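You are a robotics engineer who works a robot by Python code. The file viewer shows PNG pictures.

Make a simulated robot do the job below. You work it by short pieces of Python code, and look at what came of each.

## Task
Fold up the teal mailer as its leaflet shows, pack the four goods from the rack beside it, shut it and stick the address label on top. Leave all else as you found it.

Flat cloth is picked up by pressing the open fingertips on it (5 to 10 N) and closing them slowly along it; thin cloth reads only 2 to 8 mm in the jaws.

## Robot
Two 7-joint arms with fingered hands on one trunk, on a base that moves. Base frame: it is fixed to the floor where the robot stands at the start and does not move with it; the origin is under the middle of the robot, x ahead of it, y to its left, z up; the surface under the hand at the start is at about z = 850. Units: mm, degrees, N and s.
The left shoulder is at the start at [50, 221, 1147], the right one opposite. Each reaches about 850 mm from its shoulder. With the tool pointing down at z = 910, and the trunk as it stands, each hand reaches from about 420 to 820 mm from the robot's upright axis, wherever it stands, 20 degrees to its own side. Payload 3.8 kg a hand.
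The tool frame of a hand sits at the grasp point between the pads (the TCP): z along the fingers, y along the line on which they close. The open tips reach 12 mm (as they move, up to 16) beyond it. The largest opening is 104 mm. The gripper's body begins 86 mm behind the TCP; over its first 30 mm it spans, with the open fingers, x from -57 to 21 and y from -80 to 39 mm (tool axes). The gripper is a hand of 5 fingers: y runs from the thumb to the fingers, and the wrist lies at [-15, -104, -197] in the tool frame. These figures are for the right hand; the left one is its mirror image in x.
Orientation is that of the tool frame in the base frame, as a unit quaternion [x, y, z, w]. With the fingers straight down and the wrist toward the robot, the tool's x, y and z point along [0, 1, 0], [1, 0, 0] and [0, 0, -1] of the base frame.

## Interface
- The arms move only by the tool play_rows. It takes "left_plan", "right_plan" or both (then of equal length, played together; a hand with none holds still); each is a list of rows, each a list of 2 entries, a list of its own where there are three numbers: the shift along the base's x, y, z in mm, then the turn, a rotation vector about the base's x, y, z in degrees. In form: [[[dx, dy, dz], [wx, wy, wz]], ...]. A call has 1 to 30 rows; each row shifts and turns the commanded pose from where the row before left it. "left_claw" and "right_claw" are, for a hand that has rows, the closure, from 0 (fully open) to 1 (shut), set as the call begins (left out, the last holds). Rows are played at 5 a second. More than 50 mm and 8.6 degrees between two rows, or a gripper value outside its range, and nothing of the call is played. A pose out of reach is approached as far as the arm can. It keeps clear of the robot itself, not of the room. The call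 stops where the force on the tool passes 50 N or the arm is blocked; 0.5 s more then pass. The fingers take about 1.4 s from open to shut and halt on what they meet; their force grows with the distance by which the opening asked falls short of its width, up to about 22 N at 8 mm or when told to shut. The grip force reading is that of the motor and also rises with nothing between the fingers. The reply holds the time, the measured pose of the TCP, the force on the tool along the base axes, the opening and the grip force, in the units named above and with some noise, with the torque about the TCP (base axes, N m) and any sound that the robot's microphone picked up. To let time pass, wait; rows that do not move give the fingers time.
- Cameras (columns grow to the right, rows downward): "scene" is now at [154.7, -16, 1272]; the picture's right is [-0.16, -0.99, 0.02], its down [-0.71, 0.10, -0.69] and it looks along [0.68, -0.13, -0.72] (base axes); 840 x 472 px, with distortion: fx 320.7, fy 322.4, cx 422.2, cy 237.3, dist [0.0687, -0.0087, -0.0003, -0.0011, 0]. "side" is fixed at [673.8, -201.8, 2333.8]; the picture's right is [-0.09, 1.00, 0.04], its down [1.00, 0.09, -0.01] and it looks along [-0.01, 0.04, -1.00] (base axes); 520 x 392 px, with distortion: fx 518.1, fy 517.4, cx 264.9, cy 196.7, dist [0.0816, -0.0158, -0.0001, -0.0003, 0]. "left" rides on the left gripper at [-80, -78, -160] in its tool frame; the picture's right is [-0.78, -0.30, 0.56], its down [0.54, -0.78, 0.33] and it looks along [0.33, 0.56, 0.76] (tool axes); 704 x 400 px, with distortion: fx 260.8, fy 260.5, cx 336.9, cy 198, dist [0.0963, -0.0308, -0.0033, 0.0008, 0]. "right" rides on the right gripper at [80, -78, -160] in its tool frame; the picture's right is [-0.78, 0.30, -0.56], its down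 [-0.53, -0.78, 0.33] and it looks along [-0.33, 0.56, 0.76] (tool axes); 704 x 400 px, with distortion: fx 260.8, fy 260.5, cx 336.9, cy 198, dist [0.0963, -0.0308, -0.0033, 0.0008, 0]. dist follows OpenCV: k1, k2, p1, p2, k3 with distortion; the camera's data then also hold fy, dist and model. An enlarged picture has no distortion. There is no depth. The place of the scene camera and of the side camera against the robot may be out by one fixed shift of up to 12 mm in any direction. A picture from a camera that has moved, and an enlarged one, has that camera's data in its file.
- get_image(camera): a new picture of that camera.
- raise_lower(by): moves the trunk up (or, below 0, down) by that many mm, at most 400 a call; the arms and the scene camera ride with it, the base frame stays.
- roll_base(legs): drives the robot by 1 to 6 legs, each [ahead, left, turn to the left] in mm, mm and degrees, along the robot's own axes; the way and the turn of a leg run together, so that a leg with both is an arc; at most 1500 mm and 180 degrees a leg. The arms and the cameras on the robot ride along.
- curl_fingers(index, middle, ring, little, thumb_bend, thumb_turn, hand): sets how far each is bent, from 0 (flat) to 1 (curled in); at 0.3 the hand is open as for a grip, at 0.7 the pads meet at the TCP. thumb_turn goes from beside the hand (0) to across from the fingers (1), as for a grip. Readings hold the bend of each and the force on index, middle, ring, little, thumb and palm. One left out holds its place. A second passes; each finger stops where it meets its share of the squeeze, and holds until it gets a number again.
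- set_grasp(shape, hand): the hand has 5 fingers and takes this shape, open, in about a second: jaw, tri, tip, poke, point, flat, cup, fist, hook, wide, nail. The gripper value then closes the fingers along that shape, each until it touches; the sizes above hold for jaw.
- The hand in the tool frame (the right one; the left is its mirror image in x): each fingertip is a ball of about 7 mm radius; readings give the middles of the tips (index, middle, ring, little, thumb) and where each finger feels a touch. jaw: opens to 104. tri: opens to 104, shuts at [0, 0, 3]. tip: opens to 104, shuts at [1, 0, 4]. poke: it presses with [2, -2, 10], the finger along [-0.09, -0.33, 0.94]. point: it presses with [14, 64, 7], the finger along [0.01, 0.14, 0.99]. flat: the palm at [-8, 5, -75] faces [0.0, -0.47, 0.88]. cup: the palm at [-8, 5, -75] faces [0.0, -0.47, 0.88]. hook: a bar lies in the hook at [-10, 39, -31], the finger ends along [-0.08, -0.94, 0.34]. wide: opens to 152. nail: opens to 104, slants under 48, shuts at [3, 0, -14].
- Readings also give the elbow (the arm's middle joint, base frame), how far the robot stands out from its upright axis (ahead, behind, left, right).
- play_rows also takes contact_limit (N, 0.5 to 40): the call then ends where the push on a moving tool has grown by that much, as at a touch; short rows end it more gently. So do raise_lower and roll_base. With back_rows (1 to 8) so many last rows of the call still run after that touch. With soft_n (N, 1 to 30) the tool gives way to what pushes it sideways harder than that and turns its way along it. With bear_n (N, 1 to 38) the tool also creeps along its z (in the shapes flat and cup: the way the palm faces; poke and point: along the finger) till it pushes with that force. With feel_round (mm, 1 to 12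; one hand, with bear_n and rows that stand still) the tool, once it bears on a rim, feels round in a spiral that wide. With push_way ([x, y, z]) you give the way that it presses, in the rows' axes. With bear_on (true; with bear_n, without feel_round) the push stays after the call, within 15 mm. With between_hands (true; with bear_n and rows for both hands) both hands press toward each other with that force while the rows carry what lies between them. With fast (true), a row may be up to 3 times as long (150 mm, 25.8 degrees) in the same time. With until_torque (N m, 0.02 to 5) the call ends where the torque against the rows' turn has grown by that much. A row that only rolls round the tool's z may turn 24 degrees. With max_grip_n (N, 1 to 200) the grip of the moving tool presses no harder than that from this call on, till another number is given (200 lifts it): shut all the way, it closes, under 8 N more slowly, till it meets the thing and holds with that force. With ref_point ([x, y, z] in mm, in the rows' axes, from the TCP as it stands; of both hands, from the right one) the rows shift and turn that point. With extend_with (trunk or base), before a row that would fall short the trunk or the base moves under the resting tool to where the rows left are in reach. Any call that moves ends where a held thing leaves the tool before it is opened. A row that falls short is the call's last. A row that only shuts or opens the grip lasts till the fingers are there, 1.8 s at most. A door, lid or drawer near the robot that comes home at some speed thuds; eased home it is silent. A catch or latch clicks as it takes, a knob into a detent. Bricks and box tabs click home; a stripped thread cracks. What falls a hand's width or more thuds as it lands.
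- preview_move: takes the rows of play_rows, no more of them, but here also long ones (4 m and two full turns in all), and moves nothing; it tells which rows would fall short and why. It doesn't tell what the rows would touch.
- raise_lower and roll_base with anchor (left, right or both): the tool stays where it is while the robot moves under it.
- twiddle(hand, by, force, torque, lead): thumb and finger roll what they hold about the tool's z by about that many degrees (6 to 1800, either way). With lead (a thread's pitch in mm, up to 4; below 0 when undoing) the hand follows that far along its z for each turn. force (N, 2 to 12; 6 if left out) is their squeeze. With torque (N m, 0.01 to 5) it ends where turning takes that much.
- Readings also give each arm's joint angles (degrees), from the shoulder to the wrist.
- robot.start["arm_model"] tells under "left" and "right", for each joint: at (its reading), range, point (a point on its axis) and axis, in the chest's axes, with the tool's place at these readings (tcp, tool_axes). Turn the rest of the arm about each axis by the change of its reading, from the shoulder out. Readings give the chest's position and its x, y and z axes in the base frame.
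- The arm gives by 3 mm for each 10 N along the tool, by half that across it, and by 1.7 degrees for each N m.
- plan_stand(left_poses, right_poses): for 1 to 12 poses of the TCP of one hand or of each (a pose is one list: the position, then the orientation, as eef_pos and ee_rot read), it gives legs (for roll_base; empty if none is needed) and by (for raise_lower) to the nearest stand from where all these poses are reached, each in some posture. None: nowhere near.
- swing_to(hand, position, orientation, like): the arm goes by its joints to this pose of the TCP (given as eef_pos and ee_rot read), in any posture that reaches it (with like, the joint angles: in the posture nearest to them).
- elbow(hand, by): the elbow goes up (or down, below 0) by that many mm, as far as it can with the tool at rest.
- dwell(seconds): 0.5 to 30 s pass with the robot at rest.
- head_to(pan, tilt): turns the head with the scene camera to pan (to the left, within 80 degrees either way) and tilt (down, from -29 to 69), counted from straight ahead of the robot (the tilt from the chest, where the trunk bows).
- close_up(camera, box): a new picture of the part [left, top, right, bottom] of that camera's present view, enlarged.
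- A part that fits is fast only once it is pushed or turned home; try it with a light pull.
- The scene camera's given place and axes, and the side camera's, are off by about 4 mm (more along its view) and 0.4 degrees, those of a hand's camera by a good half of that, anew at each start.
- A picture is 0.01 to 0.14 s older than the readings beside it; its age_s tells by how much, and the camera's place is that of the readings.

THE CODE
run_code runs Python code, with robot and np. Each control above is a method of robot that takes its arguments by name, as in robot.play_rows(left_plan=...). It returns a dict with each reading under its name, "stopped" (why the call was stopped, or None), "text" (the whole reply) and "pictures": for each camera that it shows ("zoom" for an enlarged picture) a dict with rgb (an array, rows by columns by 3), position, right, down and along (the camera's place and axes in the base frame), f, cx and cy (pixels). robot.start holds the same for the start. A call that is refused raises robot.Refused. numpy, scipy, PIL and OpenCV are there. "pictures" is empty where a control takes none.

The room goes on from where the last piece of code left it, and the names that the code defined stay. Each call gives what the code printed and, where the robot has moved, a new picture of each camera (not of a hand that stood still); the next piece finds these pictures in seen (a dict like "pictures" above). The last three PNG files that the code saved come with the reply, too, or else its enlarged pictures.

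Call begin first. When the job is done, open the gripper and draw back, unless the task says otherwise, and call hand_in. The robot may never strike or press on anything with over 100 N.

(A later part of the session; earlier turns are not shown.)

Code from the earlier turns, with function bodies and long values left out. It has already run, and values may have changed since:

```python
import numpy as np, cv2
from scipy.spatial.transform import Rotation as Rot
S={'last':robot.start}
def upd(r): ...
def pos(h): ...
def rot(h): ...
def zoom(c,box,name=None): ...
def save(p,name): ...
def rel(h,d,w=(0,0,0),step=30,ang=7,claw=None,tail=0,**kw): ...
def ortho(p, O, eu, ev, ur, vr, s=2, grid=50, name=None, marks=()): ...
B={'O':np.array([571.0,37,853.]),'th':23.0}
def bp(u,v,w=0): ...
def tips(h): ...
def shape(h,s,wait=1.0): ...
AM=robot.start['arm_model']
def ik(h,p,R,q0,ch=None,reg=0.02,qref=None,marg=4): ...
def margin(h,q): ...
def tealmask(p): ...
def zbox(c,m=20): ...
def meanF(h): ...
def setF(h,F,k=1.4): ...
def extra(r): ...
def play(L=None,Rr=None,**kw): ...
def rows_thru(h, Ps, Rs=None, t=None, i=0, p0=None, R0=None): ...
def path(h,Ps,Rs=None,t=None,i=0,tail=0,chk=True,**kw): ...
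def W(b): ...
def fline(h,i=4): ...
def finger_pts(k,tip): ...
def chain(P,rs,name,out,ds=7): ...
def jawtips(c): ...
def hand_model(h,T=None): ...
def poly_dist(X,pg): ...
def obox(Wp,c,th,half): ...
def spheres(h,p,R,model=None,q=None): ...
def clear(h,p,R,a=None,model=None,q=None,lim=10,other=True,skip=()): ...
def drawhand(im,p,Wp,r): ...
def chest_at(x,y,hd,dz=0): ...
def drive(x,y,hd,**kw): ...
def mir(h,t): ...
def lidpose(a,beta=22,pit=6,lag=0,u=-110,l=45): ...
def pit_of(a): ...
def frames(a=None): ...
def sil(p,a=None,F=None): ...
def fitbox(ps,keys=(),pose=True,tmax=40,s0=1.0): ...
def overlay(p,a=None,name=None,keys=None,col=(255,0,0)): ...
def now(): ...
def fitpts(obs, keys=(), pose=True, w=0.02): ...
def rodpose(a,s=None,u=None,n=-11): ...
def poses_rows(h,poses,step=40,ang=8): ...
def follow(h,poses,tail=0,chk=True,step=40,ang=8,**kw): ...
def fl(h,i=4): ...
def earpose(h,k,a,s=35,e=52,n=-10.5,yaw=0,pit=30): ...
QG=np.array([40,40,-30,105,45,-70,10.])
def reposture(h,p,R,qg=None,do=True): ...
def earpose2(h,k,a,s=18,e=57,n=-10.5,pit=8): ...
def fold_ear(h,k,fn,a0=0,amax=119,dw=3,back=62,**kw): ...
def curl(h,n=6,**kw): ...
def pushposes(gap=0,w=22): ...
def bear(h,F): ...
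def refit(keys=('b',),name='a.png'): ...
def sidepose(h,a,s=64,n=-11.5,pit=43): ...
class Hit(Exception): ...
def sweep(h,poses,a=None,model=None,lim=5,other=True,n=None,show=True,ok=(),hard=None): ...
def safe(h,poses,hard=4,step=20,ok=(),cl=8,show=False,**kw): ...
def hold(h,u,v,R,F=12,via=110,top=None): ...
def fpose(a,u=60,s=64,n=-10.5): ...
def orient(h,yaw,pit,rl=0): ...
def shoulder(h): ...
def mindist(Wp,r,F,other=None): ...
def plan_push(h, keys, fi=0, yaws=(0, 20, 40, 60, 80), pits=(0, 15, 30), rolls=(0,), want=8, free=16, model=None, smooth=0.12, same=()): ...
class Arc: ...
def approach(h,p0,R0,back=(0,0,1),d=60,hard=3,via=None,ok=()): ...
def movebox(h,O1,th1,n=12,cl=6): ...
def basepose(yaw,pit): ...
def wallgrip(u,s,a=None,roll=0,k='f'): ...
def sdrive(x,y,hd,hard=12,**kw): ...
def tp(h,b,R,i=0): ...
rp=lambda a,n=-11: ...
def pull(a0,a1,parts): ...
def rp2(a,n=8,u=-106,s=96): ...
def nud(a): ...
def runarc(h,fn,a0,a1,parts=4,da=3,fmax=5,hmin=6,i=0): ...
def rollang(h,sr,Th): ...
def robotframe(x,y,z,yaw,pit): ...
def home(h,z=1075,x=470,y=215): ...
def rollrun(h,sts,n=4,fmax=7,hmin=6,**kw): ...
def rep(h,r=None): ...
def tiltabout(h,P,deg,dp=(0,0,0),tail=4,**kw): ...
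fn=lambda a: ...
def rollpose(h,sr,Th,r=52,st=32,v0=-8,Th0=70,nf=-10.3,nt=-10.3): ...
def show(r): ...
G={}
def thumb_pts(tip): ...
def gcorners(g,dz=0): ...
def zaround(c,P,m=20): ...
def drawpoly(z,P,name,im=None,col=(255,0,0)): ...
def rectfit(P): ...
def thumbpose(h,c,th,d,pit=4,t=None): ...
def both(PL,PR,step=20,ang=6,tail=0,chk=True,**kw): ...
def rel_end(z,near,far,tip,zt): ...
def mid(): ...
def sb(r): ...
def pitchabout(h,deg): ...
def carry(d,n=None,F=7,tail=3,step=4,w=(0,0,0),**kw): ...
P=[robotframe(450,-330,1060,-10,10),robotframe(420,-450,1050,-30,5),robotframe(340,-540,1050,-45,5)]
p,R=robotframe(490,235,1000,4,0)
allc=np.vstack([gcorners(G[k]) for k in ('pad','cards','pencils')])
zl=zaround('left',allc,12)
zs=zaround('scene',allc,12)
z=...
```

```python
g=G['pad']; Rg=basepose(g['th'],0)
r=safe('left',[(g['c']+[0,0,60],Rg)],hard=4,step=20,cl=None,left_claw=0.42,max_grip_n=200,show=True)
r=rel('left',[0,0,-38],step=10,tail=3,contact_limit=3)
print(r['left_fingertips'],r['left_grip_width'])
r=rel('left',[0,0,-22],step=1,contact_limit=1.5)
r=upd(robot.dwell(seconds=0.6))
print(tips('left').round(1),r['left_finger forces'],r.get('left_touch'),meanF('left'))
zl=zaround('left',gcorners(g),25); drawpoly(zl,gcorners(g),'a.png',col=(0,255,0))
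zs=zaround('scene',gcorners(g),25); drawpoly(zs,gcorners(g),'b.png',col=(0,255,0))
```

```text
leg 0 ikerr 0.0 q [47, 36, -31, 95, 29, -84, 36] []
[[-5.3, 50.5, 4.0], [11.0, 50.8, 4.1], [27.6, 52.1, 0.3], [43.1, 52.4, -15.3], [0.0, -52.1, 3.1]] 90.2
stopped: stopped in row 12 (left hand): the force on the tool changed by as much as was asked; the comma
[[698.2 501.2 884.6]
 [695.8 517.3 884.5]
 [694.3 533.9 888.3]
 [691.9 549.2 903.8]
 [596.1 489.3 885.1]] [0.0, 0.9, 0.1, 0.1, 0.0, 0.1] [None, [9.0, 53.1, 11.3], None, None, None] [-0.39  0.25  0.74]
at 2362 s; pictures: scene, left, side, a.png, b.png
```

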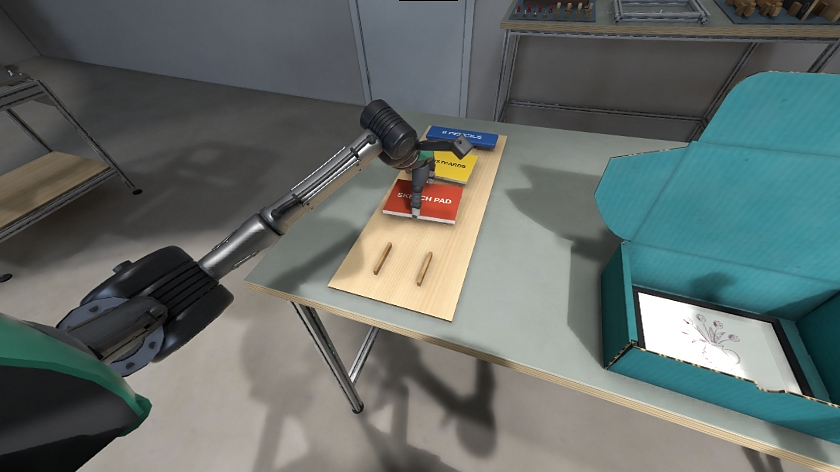

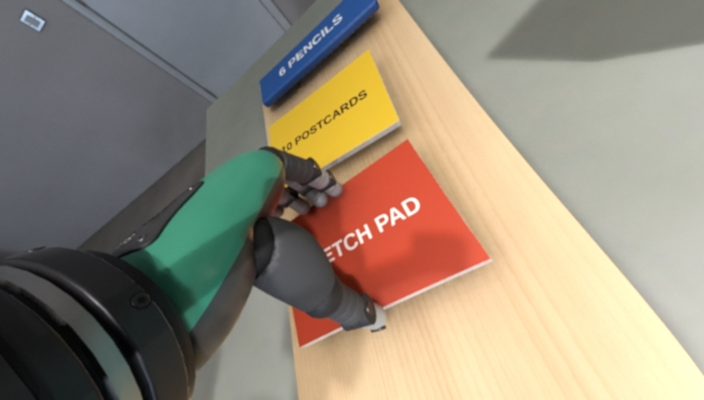

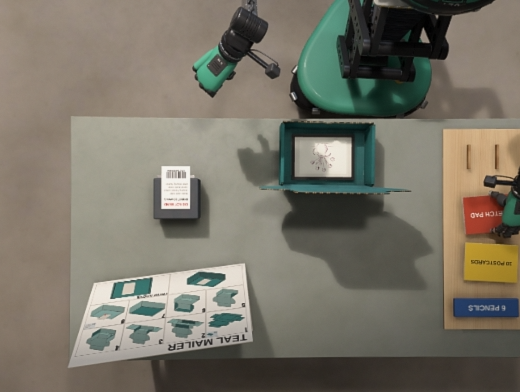

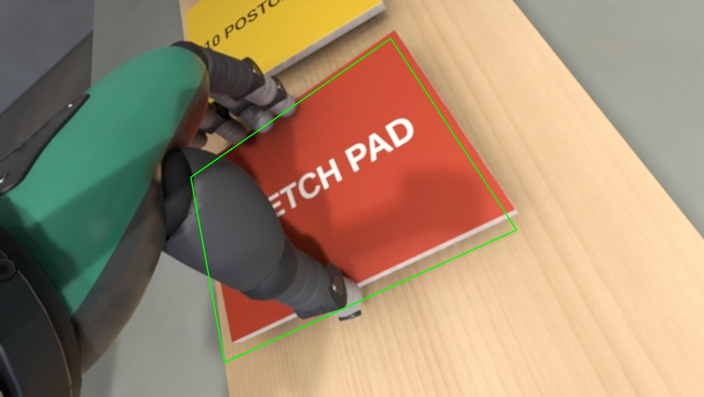

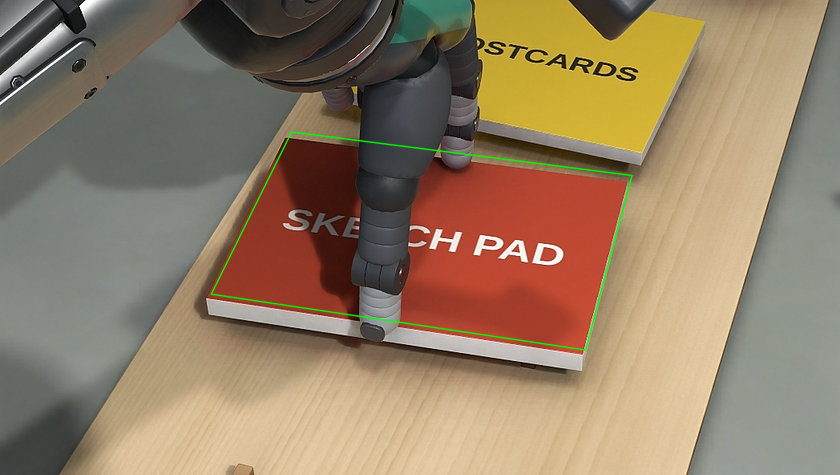

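```python
ev=np.array([np.cos(np.radians(g['th'])),np.sin(np.radians(g['th'])),0]); eu=np.array([ev[1],-ev[0],0])
c=g['c']+ev*2.5+eu*1.5; c[2]=877.2
rel('left',[0,0,5],step=5)
follow('left',[(c+[0,0,16],Rg)],tail=5,left_claw=0.2); print(S['last']['left_fingertips'])
r=follow('left',[(c+[0,0,-4.5],Rg)],step=2,tail=2,contact_limit=2)
print(tips('left').round(1),r['left_finger forces'],meanF('left'))
zl=zaround('left',gcorners(g),25); save(zl,'a.png')
zs=zaround('scene',gcorners(g),25); save(zs,'b.png')
```

```text
[[-6.0, 66.9, -2.3], [11.2, 68.7, -1.4], [28.3, 67.8, -5.2], [42.6, 64.9, -24.3], [-0.6, -67.7, -3.8]]
[[717.  500.9 875.7]
 [716.1 518.2 874.9]
 [712.5 534.9 878.7]
 [706.6 549.5 898.1]
 [583.3 485.  877.6]] [0.1, 0.1, 0.0, 0.0, 0.0, 0.0] [-0.33 -0.18 -0.2 ]
at 2367 s; pictures: scene, left, side, a.png, b.png
```

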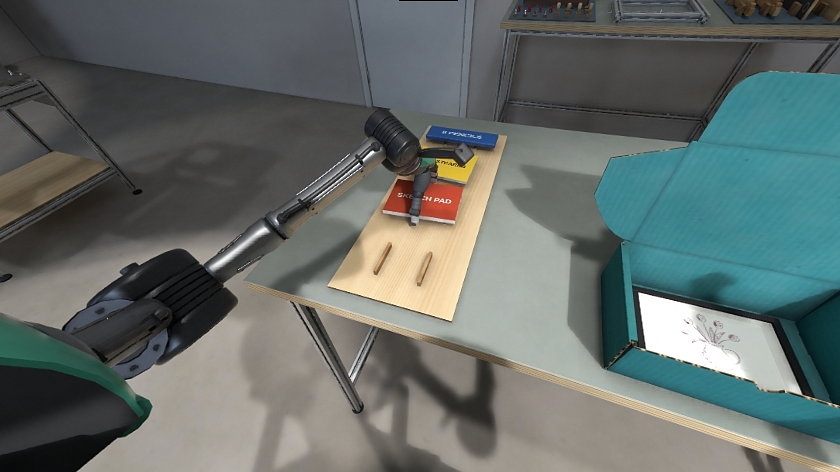

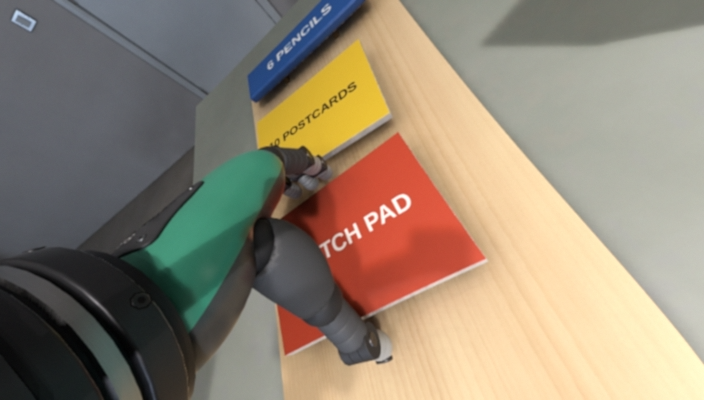

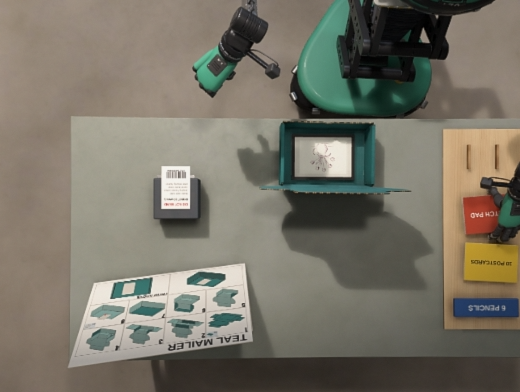

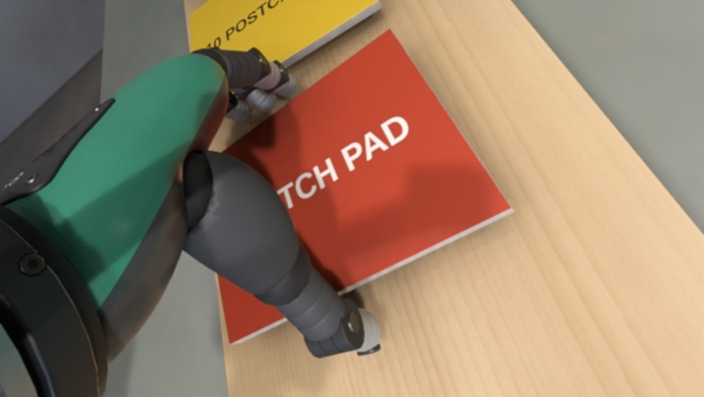

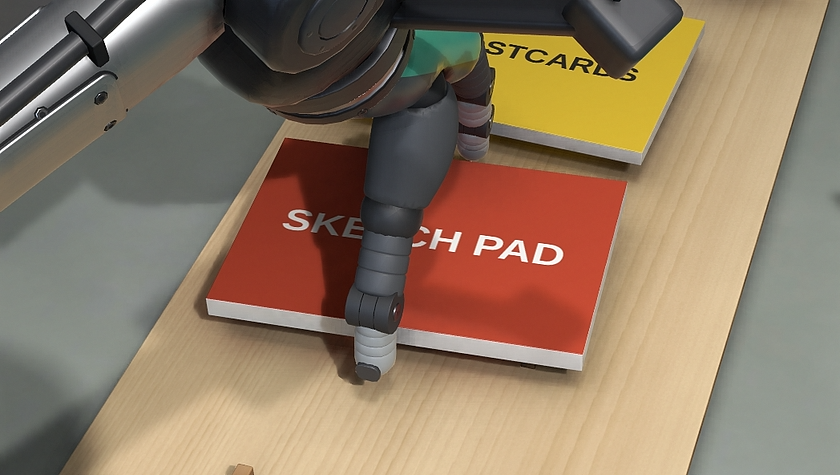

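```python
rel('left',[0,0,-2.5],step=2,tail=1,contact_limit=2)
def gst(h='left'):
    r=S['last']; print('w',r[h+'_grip_width'],'ff',r[h+'_finger forces'],'F',meanF(h),'tipz',tips(h)[:,2].round(1),'touch',r.get(h+'_touch'))
for cl in (0.27,0.33,0.38):
    r=rel('left',[0,0,0],tail=5,claw=cl,max_grip_n=8); gst()
print(r['left_fingertips'])
r=rel('left',[0,0,4],step=1,tail=4); gst()
zs=zaround('scene',gcorners(g),25); save(zs,'b.png')
```

```text
w 110.9 ff [1.1, 0.3, 0.8, 0.0, 2.4, 0.0] F [-0.02 -0.35  0.11] tipz [869.9 869.7 872.2 890.2 870.3] touch [[-7.2, 54.7, -5.1], [11.2, 54.0, 2.1], [26.7, 54.6, 0.6], None, [0.0, -50.7, -3.6]]
w 104.1 ff [4.5, 2.2, 0.7, 0.1, 5.9, 0.0] F [0.78 0.03 2.35] tipz [871.3 869.9 872.6 890.2 871.3] touch [[-5.9, 52.9, -4.1], [10.9, 53.7, 3.5], [27.4, 52.7, 0.4], None, [0.4, -51.7, -4.2]]
w 100.6 ff [7.4, 2.5, 0.8, 0.1, 9.7, 0.0] F [1.25 0.35 4.19] tipz [872.1 870.  874.3 891.  872.1] touch [[-5.7, 54.2, -2.6], [11.6, 53.1, 3.8], [27.9, 52.3, 0.0], None, [0.8, -52.5, -1.9]]
[[-6.6, 61.4, 1.7], [11.4, 58.2, 3.8], [28.4, 59.5, -0.4], [43.5, 52.3, -17.1], [0.8, -58.9, 1.9]]
w 101.2 ff [6.6, 2.0, 1.0, 0.1, 9.4, 0.0] F [ 0.12 -0.15 -0.27] tipz [872.5 871.  875.2 892.  873.2] touch [[-6.1, 52.3, -1.7], [11.8, 52.5, 4.1], [27.1, 52.6, -0.2], None, [-0.9, -52.1, -1.9]]
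at 2375 s; pictures: scene, left, side, b.png
```

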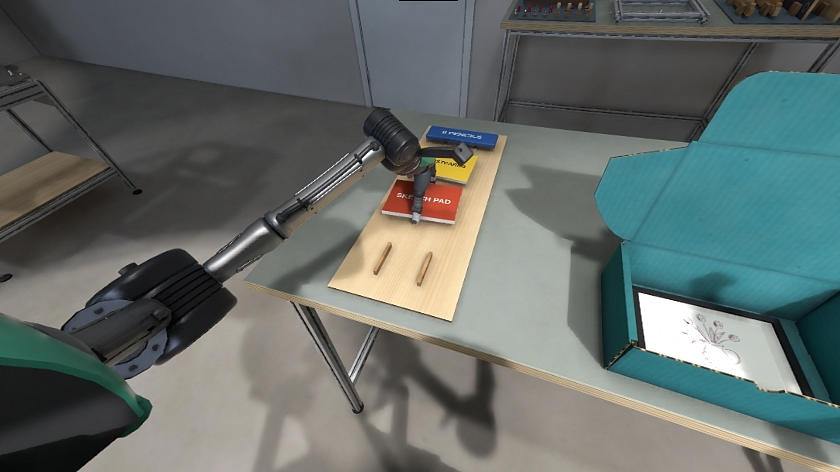

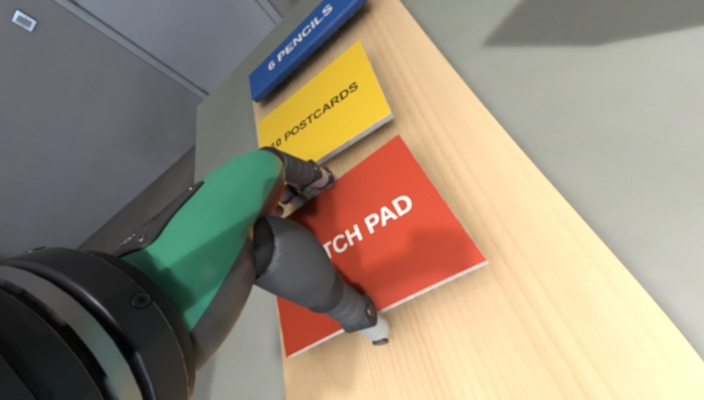

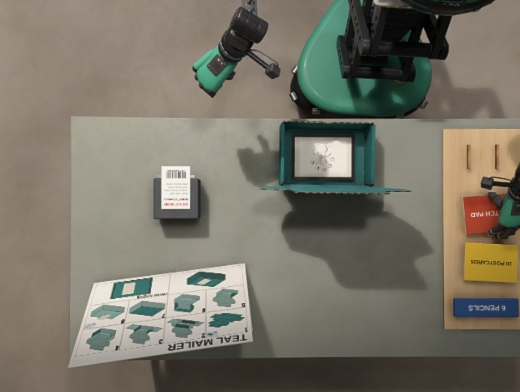

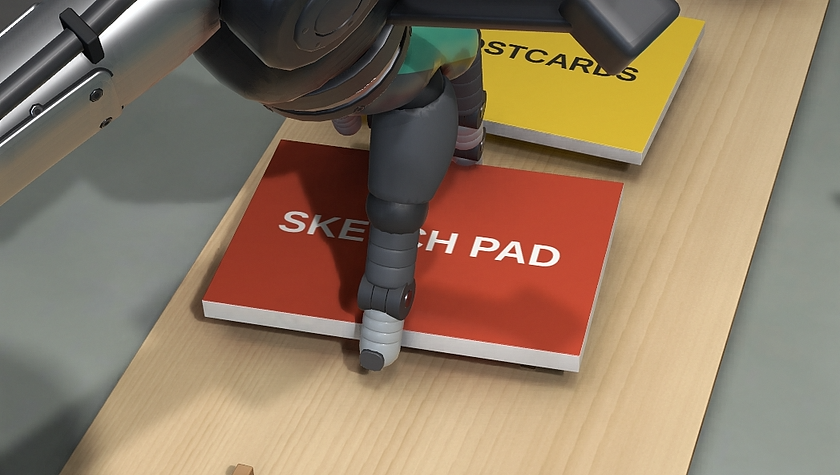

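```python
r=rel('left',[0,0,6],step=1.5,tail=4); gst()
r=upd(robot.dwell(seconds=3)); gst()
r=upd(robot.dwell(seconds=3)); gst()
zs=zaround('scene',gcorners(g),25); save(zs,'b.png')
```

```text
w 101.3 ff [6.3, 2.1, 1.0, 0.0, 9.2, 0.0] F [-0.08 -0.12 -1.04] tipz [879.8 878.3 882.5 899.3 880.5] touch [[-6.1, 53.5, -2.0], [12.0, 53.1, 4.3], [28.4, 53.4, -0.8], None, [0.3, -52.8, -1.9]]
w 98.2 ff [5.7, 2.5, 1.0, 0.1, 9.5, 0.0] F [-0.04 -0.12 -1.18] tipz [879.8 878.3 882.5 899.3 880.1] touch [[-5.2, 53.0, -1.2], [11.1, 53.2, 3.6], [28.0, 53.6, -0.5], None, [0.0, -51.8, -3.1]]
w 100.5 ff [4.8, 3.3, 1.8, 0.0, 9.3, 0.1] F [-0.09  0.09 -0.92] tipz [880.3 879.6 882.5 899.3 880.1] touch [[-5.6, 54.1, -1.1], [11.4, 54.0, 3.4], [28.4, 54.1, -0.9], None, [-0.5, -51.5, -0.3]]
at 2382 s; pictures: scene, left, side, b.png
```

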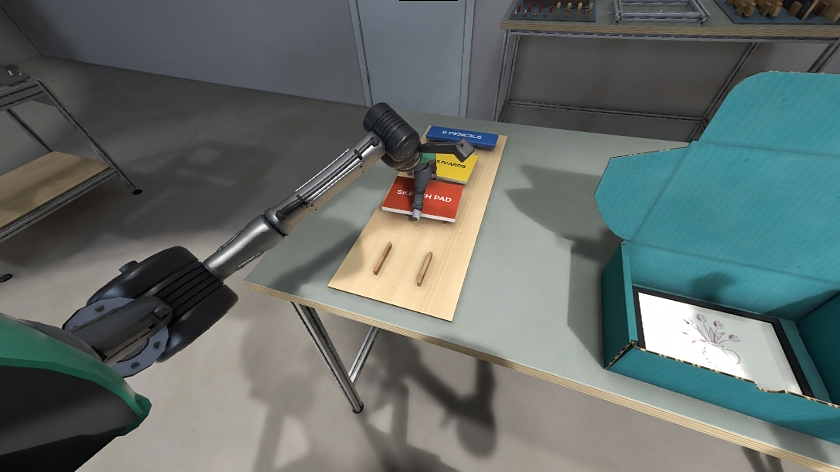

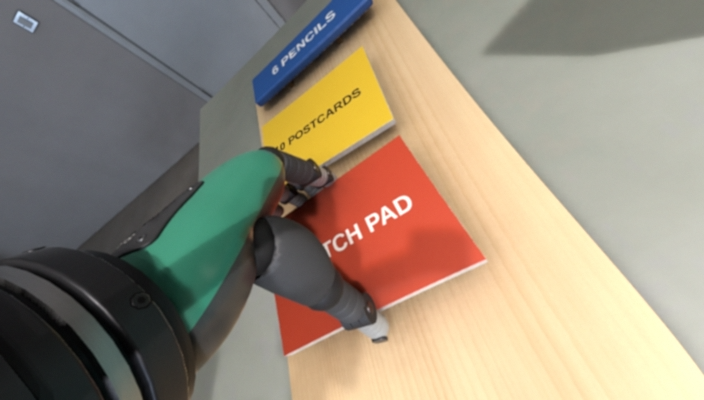

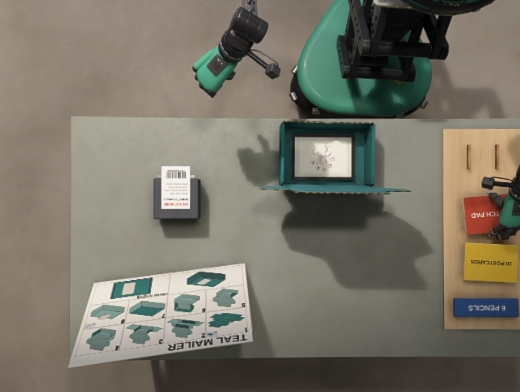

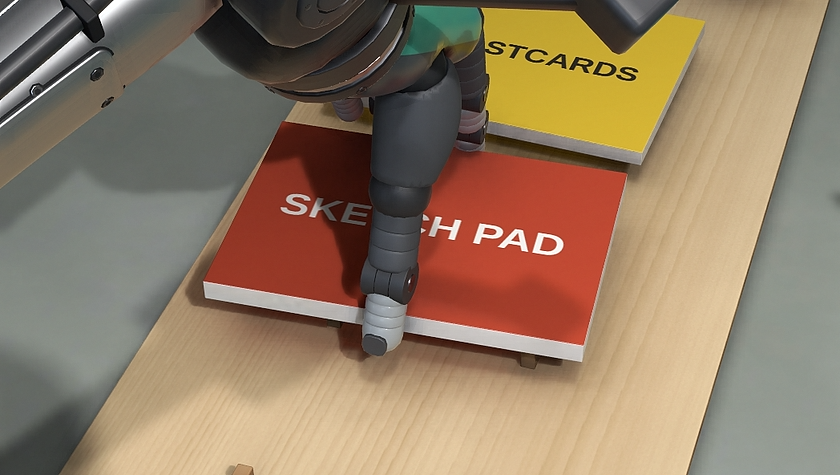

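```python
Rb=basepose(B['th'],0)
r=follow('left',[(pos('left')+[0,0,25],rot('left'))],step=5)
r=follow('left',[(np.array([575,490,908.]),basepose(B['th']-2,0))],step=12,ang=3,tail=2); gst()
sdrive(-10,40,4); upd(robot.head_to(pan=0,tilt=42)); r=upd(robot.dwell(seconds=0.6)); gst(); print(pos('left'))
z=zbox('scene',30); overlay(z,name='a.png')
```

```text
w 97.1 ff [0.8, 4.2, 2.3, 0.1, 7.0, 0.0] F [-0.23 -0.32 -0.19] tipz [905.3 906.9 909.7 926.5 906.9] touch [[-3.4, 52.7, 9.9], [11.5, 55.8, 3.6], [27.4, 55.4, -0.5], None, [-0.6, -48.7, -0.7]]
Traceback (most recent call last):
  File "code225", line 4, in <module>
    sdrive(-10,40,4); upd(robot.head_to(pan=0,tilt=42)); r=upd(robot.dwell(seconds=0.6)); gst(); print(pos('left'))
    ~~~~~~^^^^^^^^^^
Hit: [('left', np.float64(-1.7))]
at 2385 s; pictures: scene, left, side
```

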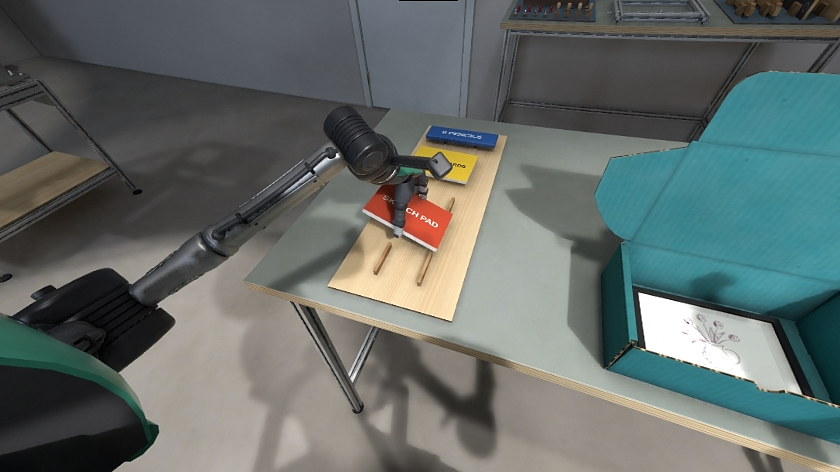

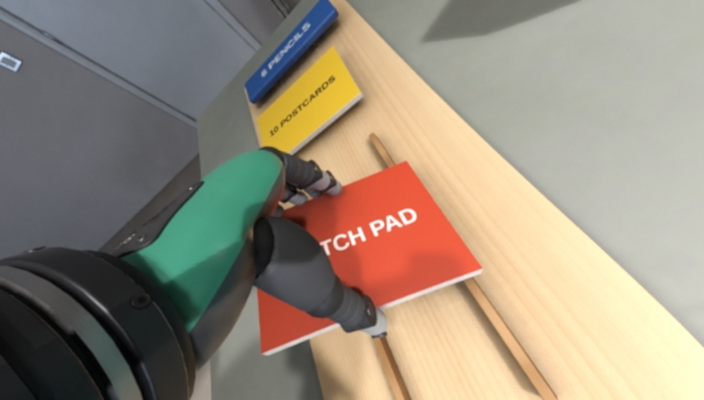

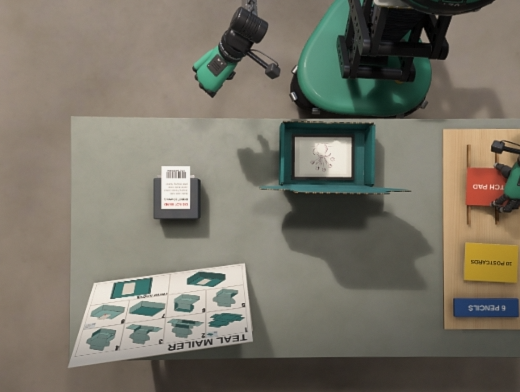

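```python
P=pos('left')+np.array([[a,b,c_] for a in (-90,90) for b in (-90,90) for c_ in (-50,20)])
zs=zaround('scene',P,10); save(zs,'a.png'); zl=zoom('left',[230,110,560,400],'b.png'); zz=zoom('side',[430,130,520,240],'c.png')
r=upd(robot.dwell(seconds=0.5)); gst(); print(pos('left'))
```

```text
w 96.5 ff [0.7, 3.9, 3.2, 0.0, 7.3, 0.0] F [ 0.35 -0.11 -1.1 ] tipz [905.6 907.  909.2 926.6 907. ] touch [[-3.4, 52.0, 10.1], [12.2, 55.7, 4.5], [28.3, 54.9, -1.0], None, [0.0, -49.2, -1.5]]
[575.7 488.9 909.9]
at 2386 s; pictures: scene, side, a.png, b.png, c.png
```

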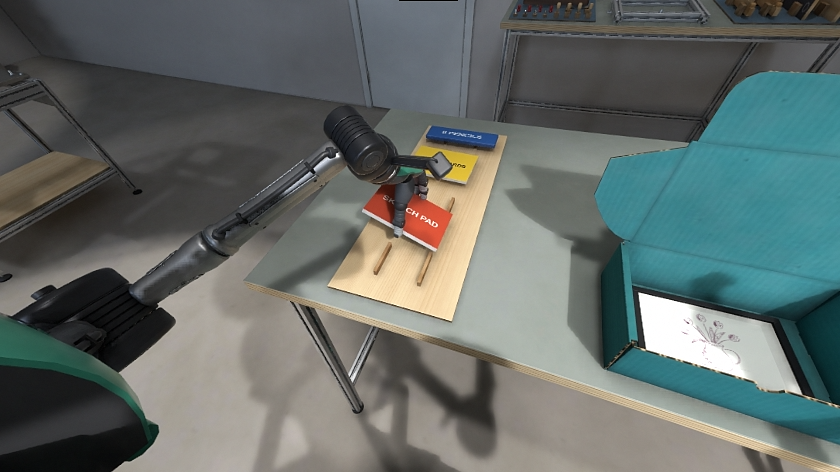

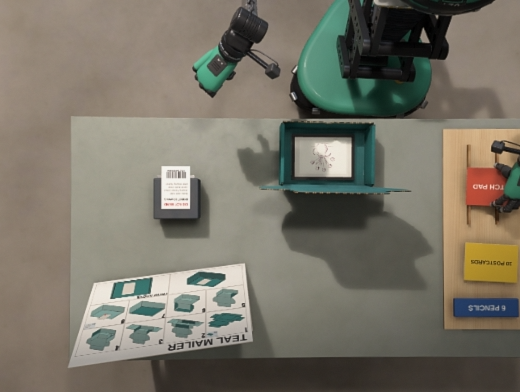

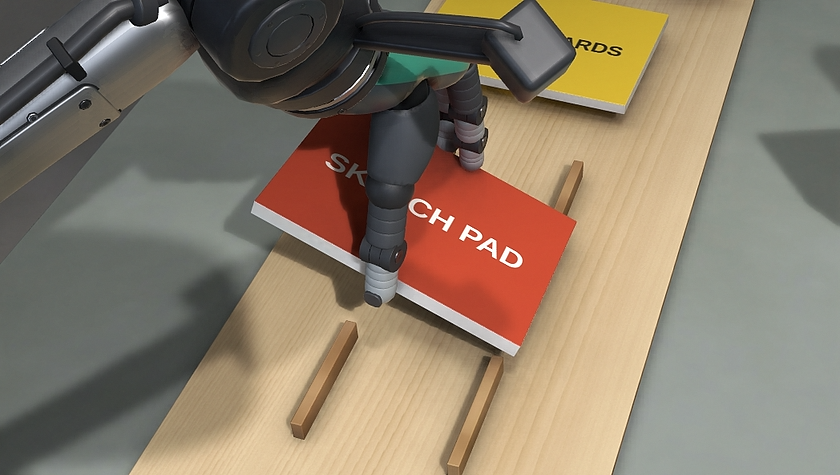

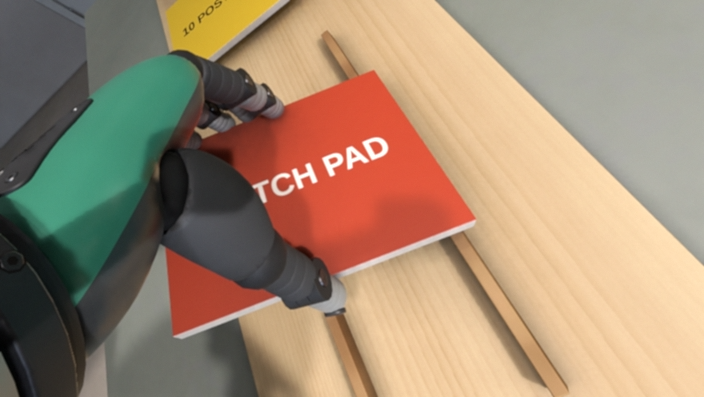

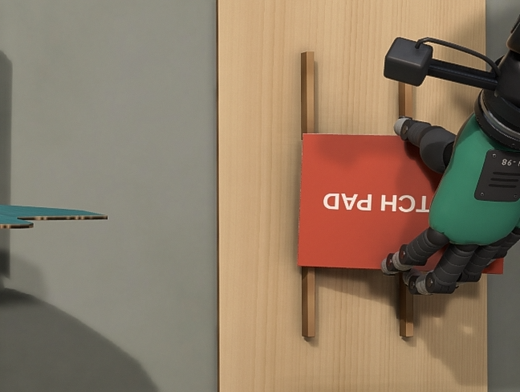

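```python
Rl=Rot.from_rotvec(np.array([1,0.07,0])*-15,degrees=True)*basepose(B['th'],0)
r=follow('left',[(np.array([610,494,900.]),Rot.from_rotvec([-7,0,0],degrees=True)*basepose(B['th'],0)),(np.array([648,497,888.]),Rl)],step=10,ang=3,tail=2); gst()
r=rel('left',[0,0,-18],step=1.5,contact_limit=2.2); r=upd(robot.dwell(seconds=0.5)); gst(); print(pos('left'))
zs=zaround('scene',gcorners(g),30); save(zs,'a.png')
```

```text
stopped: stopped in row 8 (left hand): the held thing left the tool; the commanded pose is now the measu
w 93.9 ff [0.1, 0.0, 0.0, 0.0, 0.1, 0.1] F [-0.3  0.2 -0.4] tipz [888.2 885.5 886.2 900.5 888.8] touch None
stopped: stopped in row 5 (left hand): the force on the tool changed by as much as was asked; the comman
w 93.3 ff [0.0, 1.3, 0.0, 0.0, 0.0, 0.1] F [0.27 0.3  1.41] tipz [885.4 882.7 883.4 898.3 885.6] touch [None, [11.3, 52.8, 9.1], None, None, None]
[628.8 495.2 888.5]
at 2390 s; pictures: scene, left, side, a.png
```

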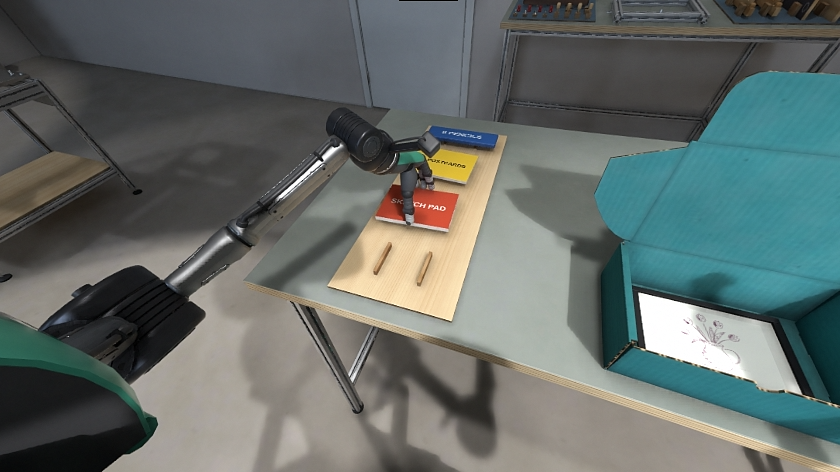

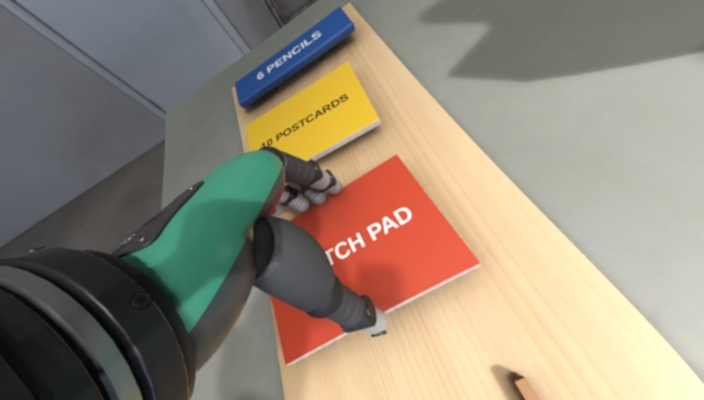

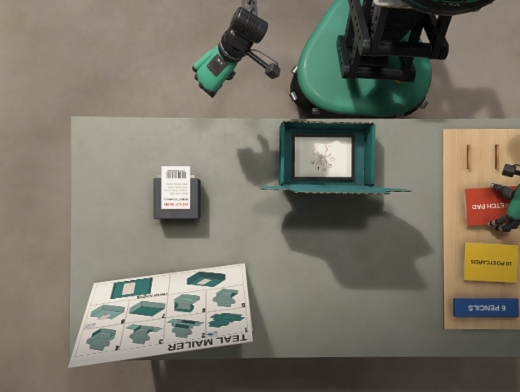

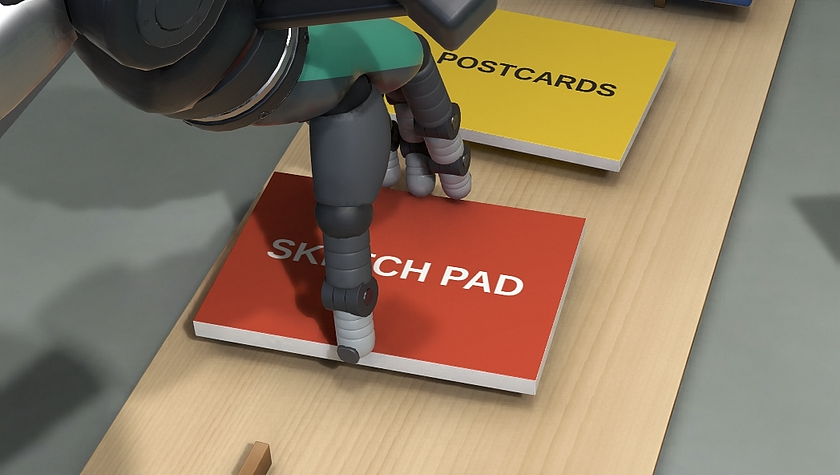

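```python
rel('left',[0,0,20],step=7)
follow('left',[(np.array([600,470,990.]),basepose(0,0))],step=20,max_grip_n=200)
shape('left','hook')
HK={}
for cl in (0,0.1,0.2,0.3,0.4,0.5,0.6):
    r=rel('left',[0,0,0],tail=5,claw=cl); HK[cl]=np.array(r['left_fingertips']); print(cl,r['left_fingertips'],r.get('left_bend'))
```

```text
0 [[-7.8, 33.3, -17.1], [10.4, 36.7, -10.2], [28.0, 30.8, -14.9], [47.1, 20.8, -29.8], [-50.1, 47.7, -41.6]] [0.59, 0.52, 0.58, 0.67, 0.77, 0.14]
0.1 [[-8.8, 26.9, -19.1], [10.3, 31.3, -13.2], [28.0, 24.9, -17.6], [46.1, 15.8, -32.7], [-50.2, 49.0, -41.3]] [0.69, 0.6, 0.66, 0.72, 0.73, 0.13]
0.2 [[-8.3, 22.0, -22.1], [10.0, 25.0, -16.1], [27.9, 20.3, -21.6], [46.4, 12.2, -36.3], [-48.1, 48.0, -41.9]] [0.73, 0.69, 0.71, 0.74, 0.77, 0.13]
0.3 [[-6.7, 18.0, -24.3], [10.0, 20.4, -19.6], [27.7, 15.0, -24.4], [45.2, 8.9, -38.4], [-50.2, 48.0, -41.8]] [0.75, 0.73, 0.74, 0.77, 0.75, 0.13]
0.4 [[-7.2, 13.4, -28.4], [9.3, 16.3, -24.6], [28.3, 11.8, -28.6], [44.6, 6.9, -41.2], [-49.2, 47.5, -42.3]] [0.78, 0.75, 0.77, 0.79, 0.76, 0.13]
0.5 [[-6.8, 11.0, -32.9], [9.5, 12.3, -28.1], [28.5, 9.0, -33.1], [45.3, 4.8, -44.5], [-48.2, 47.9, -40.6]] [0.81, 0.78, 0.79, 0.82, 0.76, 0.14]
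0.6 [[-6.6, 9.1, -37.0], [9.4, 9.5, -33.5], [27.6, 6.0, -37.5], [43.6, 2.1, -48.8], [-48.8, 47.9, -42.6]] [0.83, 0.82, 0.82, 0.84, 0.77, 0.13]
at 2405 s; pictures: scene, left, side
```

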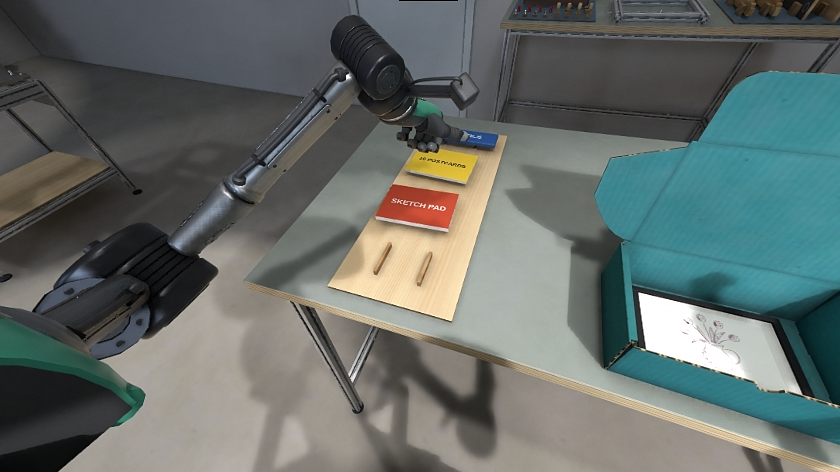

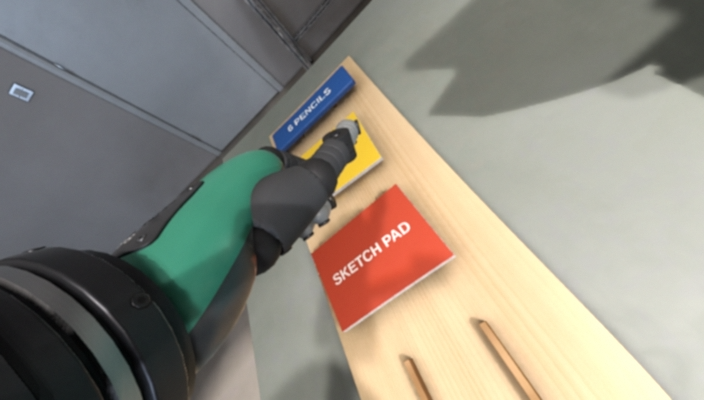

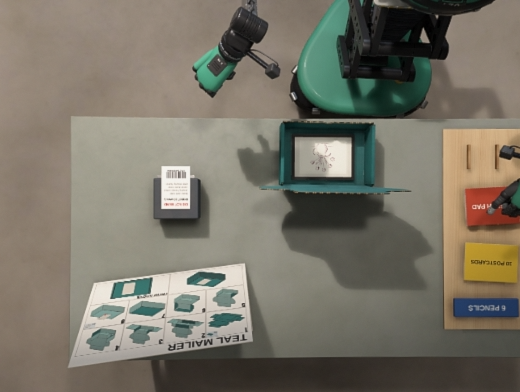

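```python
shape('left','wide'); rel('left',[0,0,0],tail=5,claw=0.2)
def reach(h,ch,poses,q0):
    q=np.array(q0,float); out=[]
    for p,R in poses:
        q,e=ik(h,np.array(p,float),R,q,ch,qref=QG); out.append((round(e,1),int(margin(h,q).min()),q.round().astype(int).tolist()))
    return out
Rb=basepose(B['th'],0)
for st_ in ((20,60,0),(40,80,0),(40,100,-5),(90,130,-10),(110,150,-15)):
    ch=chest_at(*st_); print(st_)
    for nm,o in zip(('pad','cards','over','in'),reach('left',ch,[([630,495,867],basepose(6,0)),([783,510,867],basepose(2,0)),(bp(0,0,115),Rb),(bp(0,0,22),Rb)],QG)): print('  ',nm,o)
print(np.array(AM['left']['range']))
```

```text
(20, 60, 0)
   pad (np.float64(0.0), 53, [40, 48, -22, 75, 46, -62, 10])
   cards (np.float64(37.4), 9, [77, 22, -20, 11, 38, -39, -22])
   over (np.float64(0.0), 10, [53, 4, -50, 99, 9, -105, 55])
   in (np.float64(0.0), 21, [43, 5, -52, 95, 2, -93, 56])
(40, 80, 0)
   pad (np.float64(0.0), 51, [34, 50, -20, 83, 44, -63, 15])
   cards (np.float64(19.2), 9, [77, 22, -20, 11, 38, -43, -21])
   over (np.float64(0.0), 7, [53, 1, -52, 100, 7, -107, 57])
   in (np.float64(0.0), 19, [43, 3, -55, 96, 0, -96, 58])
(40, 100, -5)
   pad (np.float64(0.0), 52, [24, 55, -13, 90, 45, -63, 21])
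   cards (np.float64(3.0), 9, [77, 26, -22, 11, 41, -47, -20])
   over (np.float64(0.0), 5, [52, 3, -51, 101, 6, -109, 59])
   in (np.float64(0.0), 17, [42, 5, -53, 97, -1, -98, 61])
(90, 130, -10)
   pad (np.float64(0.0), 35, [0, 43, 16, 109, 35, -73, 17])
   cards (np.float64(0.0), 55, [44, 48, -21, 65, 46, -59, 8])
   over (np.float64(0.0), 4, [70, 14, -71, 109, 30, -111, 87])
   in (np.float64(0.0), 10, [38, 5, -55, 105, -5, -105, 66])
(110, 150, -15)
   pad (np.float64(0.0), 26, [-8, 32, 29, 118, 30, -78, 13])
   cards (np.float64(0.0), 55, [27, 57, -12, 79, 48, -60, 16])
   over (np.float64(0.0), 4, [78, 18, -79, 112, 39, -111, 99])
   in (np.float64(0.0), 5, [39, 9, -58, 108, -3, -109, 73])
[[ -66.  170.]
 [ -23.  147.]
 [-147.  147.]
 [   2.  144.]
 [-164.  164.]
 [-115.  115.]
 [-172.  172.]]
at 2409 s; pictures: scene, left, side
```

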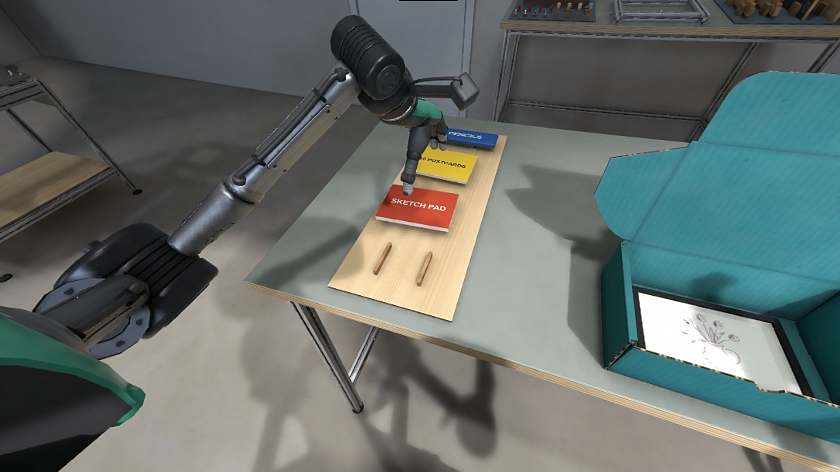

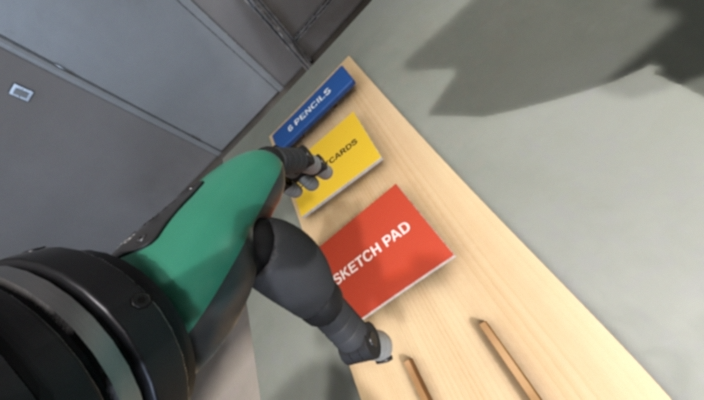

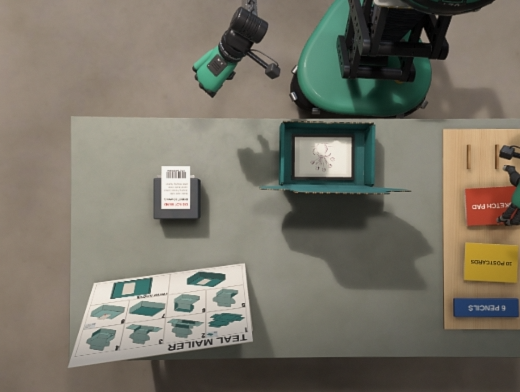

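```python
def cmask(z,k):
    r=z['rgb'].astype(float); R_,G_,B_=r[...,0],r[...,1],r[...,2]
    if k=='pad': m=(R_>1.9*G_)&(R_>1.9*B_)&(R_>50)
    elif k=='cards': m=(R_>2.0*B_)&(G_>1.7*B_)&(G_>0.68*R_)&(R_>70)
    else: m=(B_>1.6*R_)&(B_>1.25*G_)&(B_>45)
    return m
def fitgood(z,k,ztop,c0=None,name=None):
    g=G[k]; c0=g['c'] if c0 is None else c0
    zz=dict(z); zz['rgb']=np.repeat((cmask(z,k)*255).astype(np.uint8)[...,None],3,2)
    im=ortho(zz,[c0[0],c0[1],ztop],[0,-1,0],[1,0,0],(-130,130),(-110,110),s=3,grid=0)[...,0]>127
    im=cv2.morphologyEx(im.astype(np.uint8),cv2.MORPH_OPEN,np.ones((5,5)))
    n,lab,stt,_=cv2.connectedComponentsWithStats(im); keep=[i for i in range(1,n) if stt[i,4]>1500]
    yy,xx=np.nonzero(np.isin(lab,keep)); pts=np.c_[c0[0]+110-yy/3,c0[1]-(-130+xx/3)].astype(np.float32)
    (cx,cy),(a,b),an=cv2.minAreaRect(pts)
    if a>b: a,b,an=b,a,an+90
    an=(an+90)%180-90
    return np.array([cx,cy,ztop]).round(1),round(b,1),round(a,1),round(an,1)
g=G['pad']; P=gcorners(g)+[-20,0,0]
zl=zaround('left',P,20); zs=zaround('scene',P,20)
print(fitgood(zl,'pad',877.2),fitgood(zs,'pad',877.2))
P=gcorners(G['cards']); zl=zaround('left',P,20); zs=zaround('scene',P,20)
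print(fitgood(zl,'cards',874.2),fitgood(zs,'cards',874.2))
follow('left',[(np.array([560,500,990.]),basepose(0,0))])
sdrive(10,30,3); upd(robot.head_to(pan=18,tilt=42)); print(pos('left'))
```

```text
(array([631.8, 488.2, 877.2]), 129.0, 103.2, 7.8) (array([621.3, 501.8, 877.2]), 148.2, 103.8, 7.9)
(array([789. , 505.8, 874.2]), 146.7, 103.8, 2.0) (array([780.9, 504.6, 874.2]), 133.0, 103.7, 2.0)
base [8.9, 30.2, 2.6] None stops so far: 1, the hardest at 53 N
[509.2 300.6 991.5]
at 2414 s; pictures: scene, right, left, side, 2188_zoom.png, 2190_zoom.png, 2192_zoom.png
```

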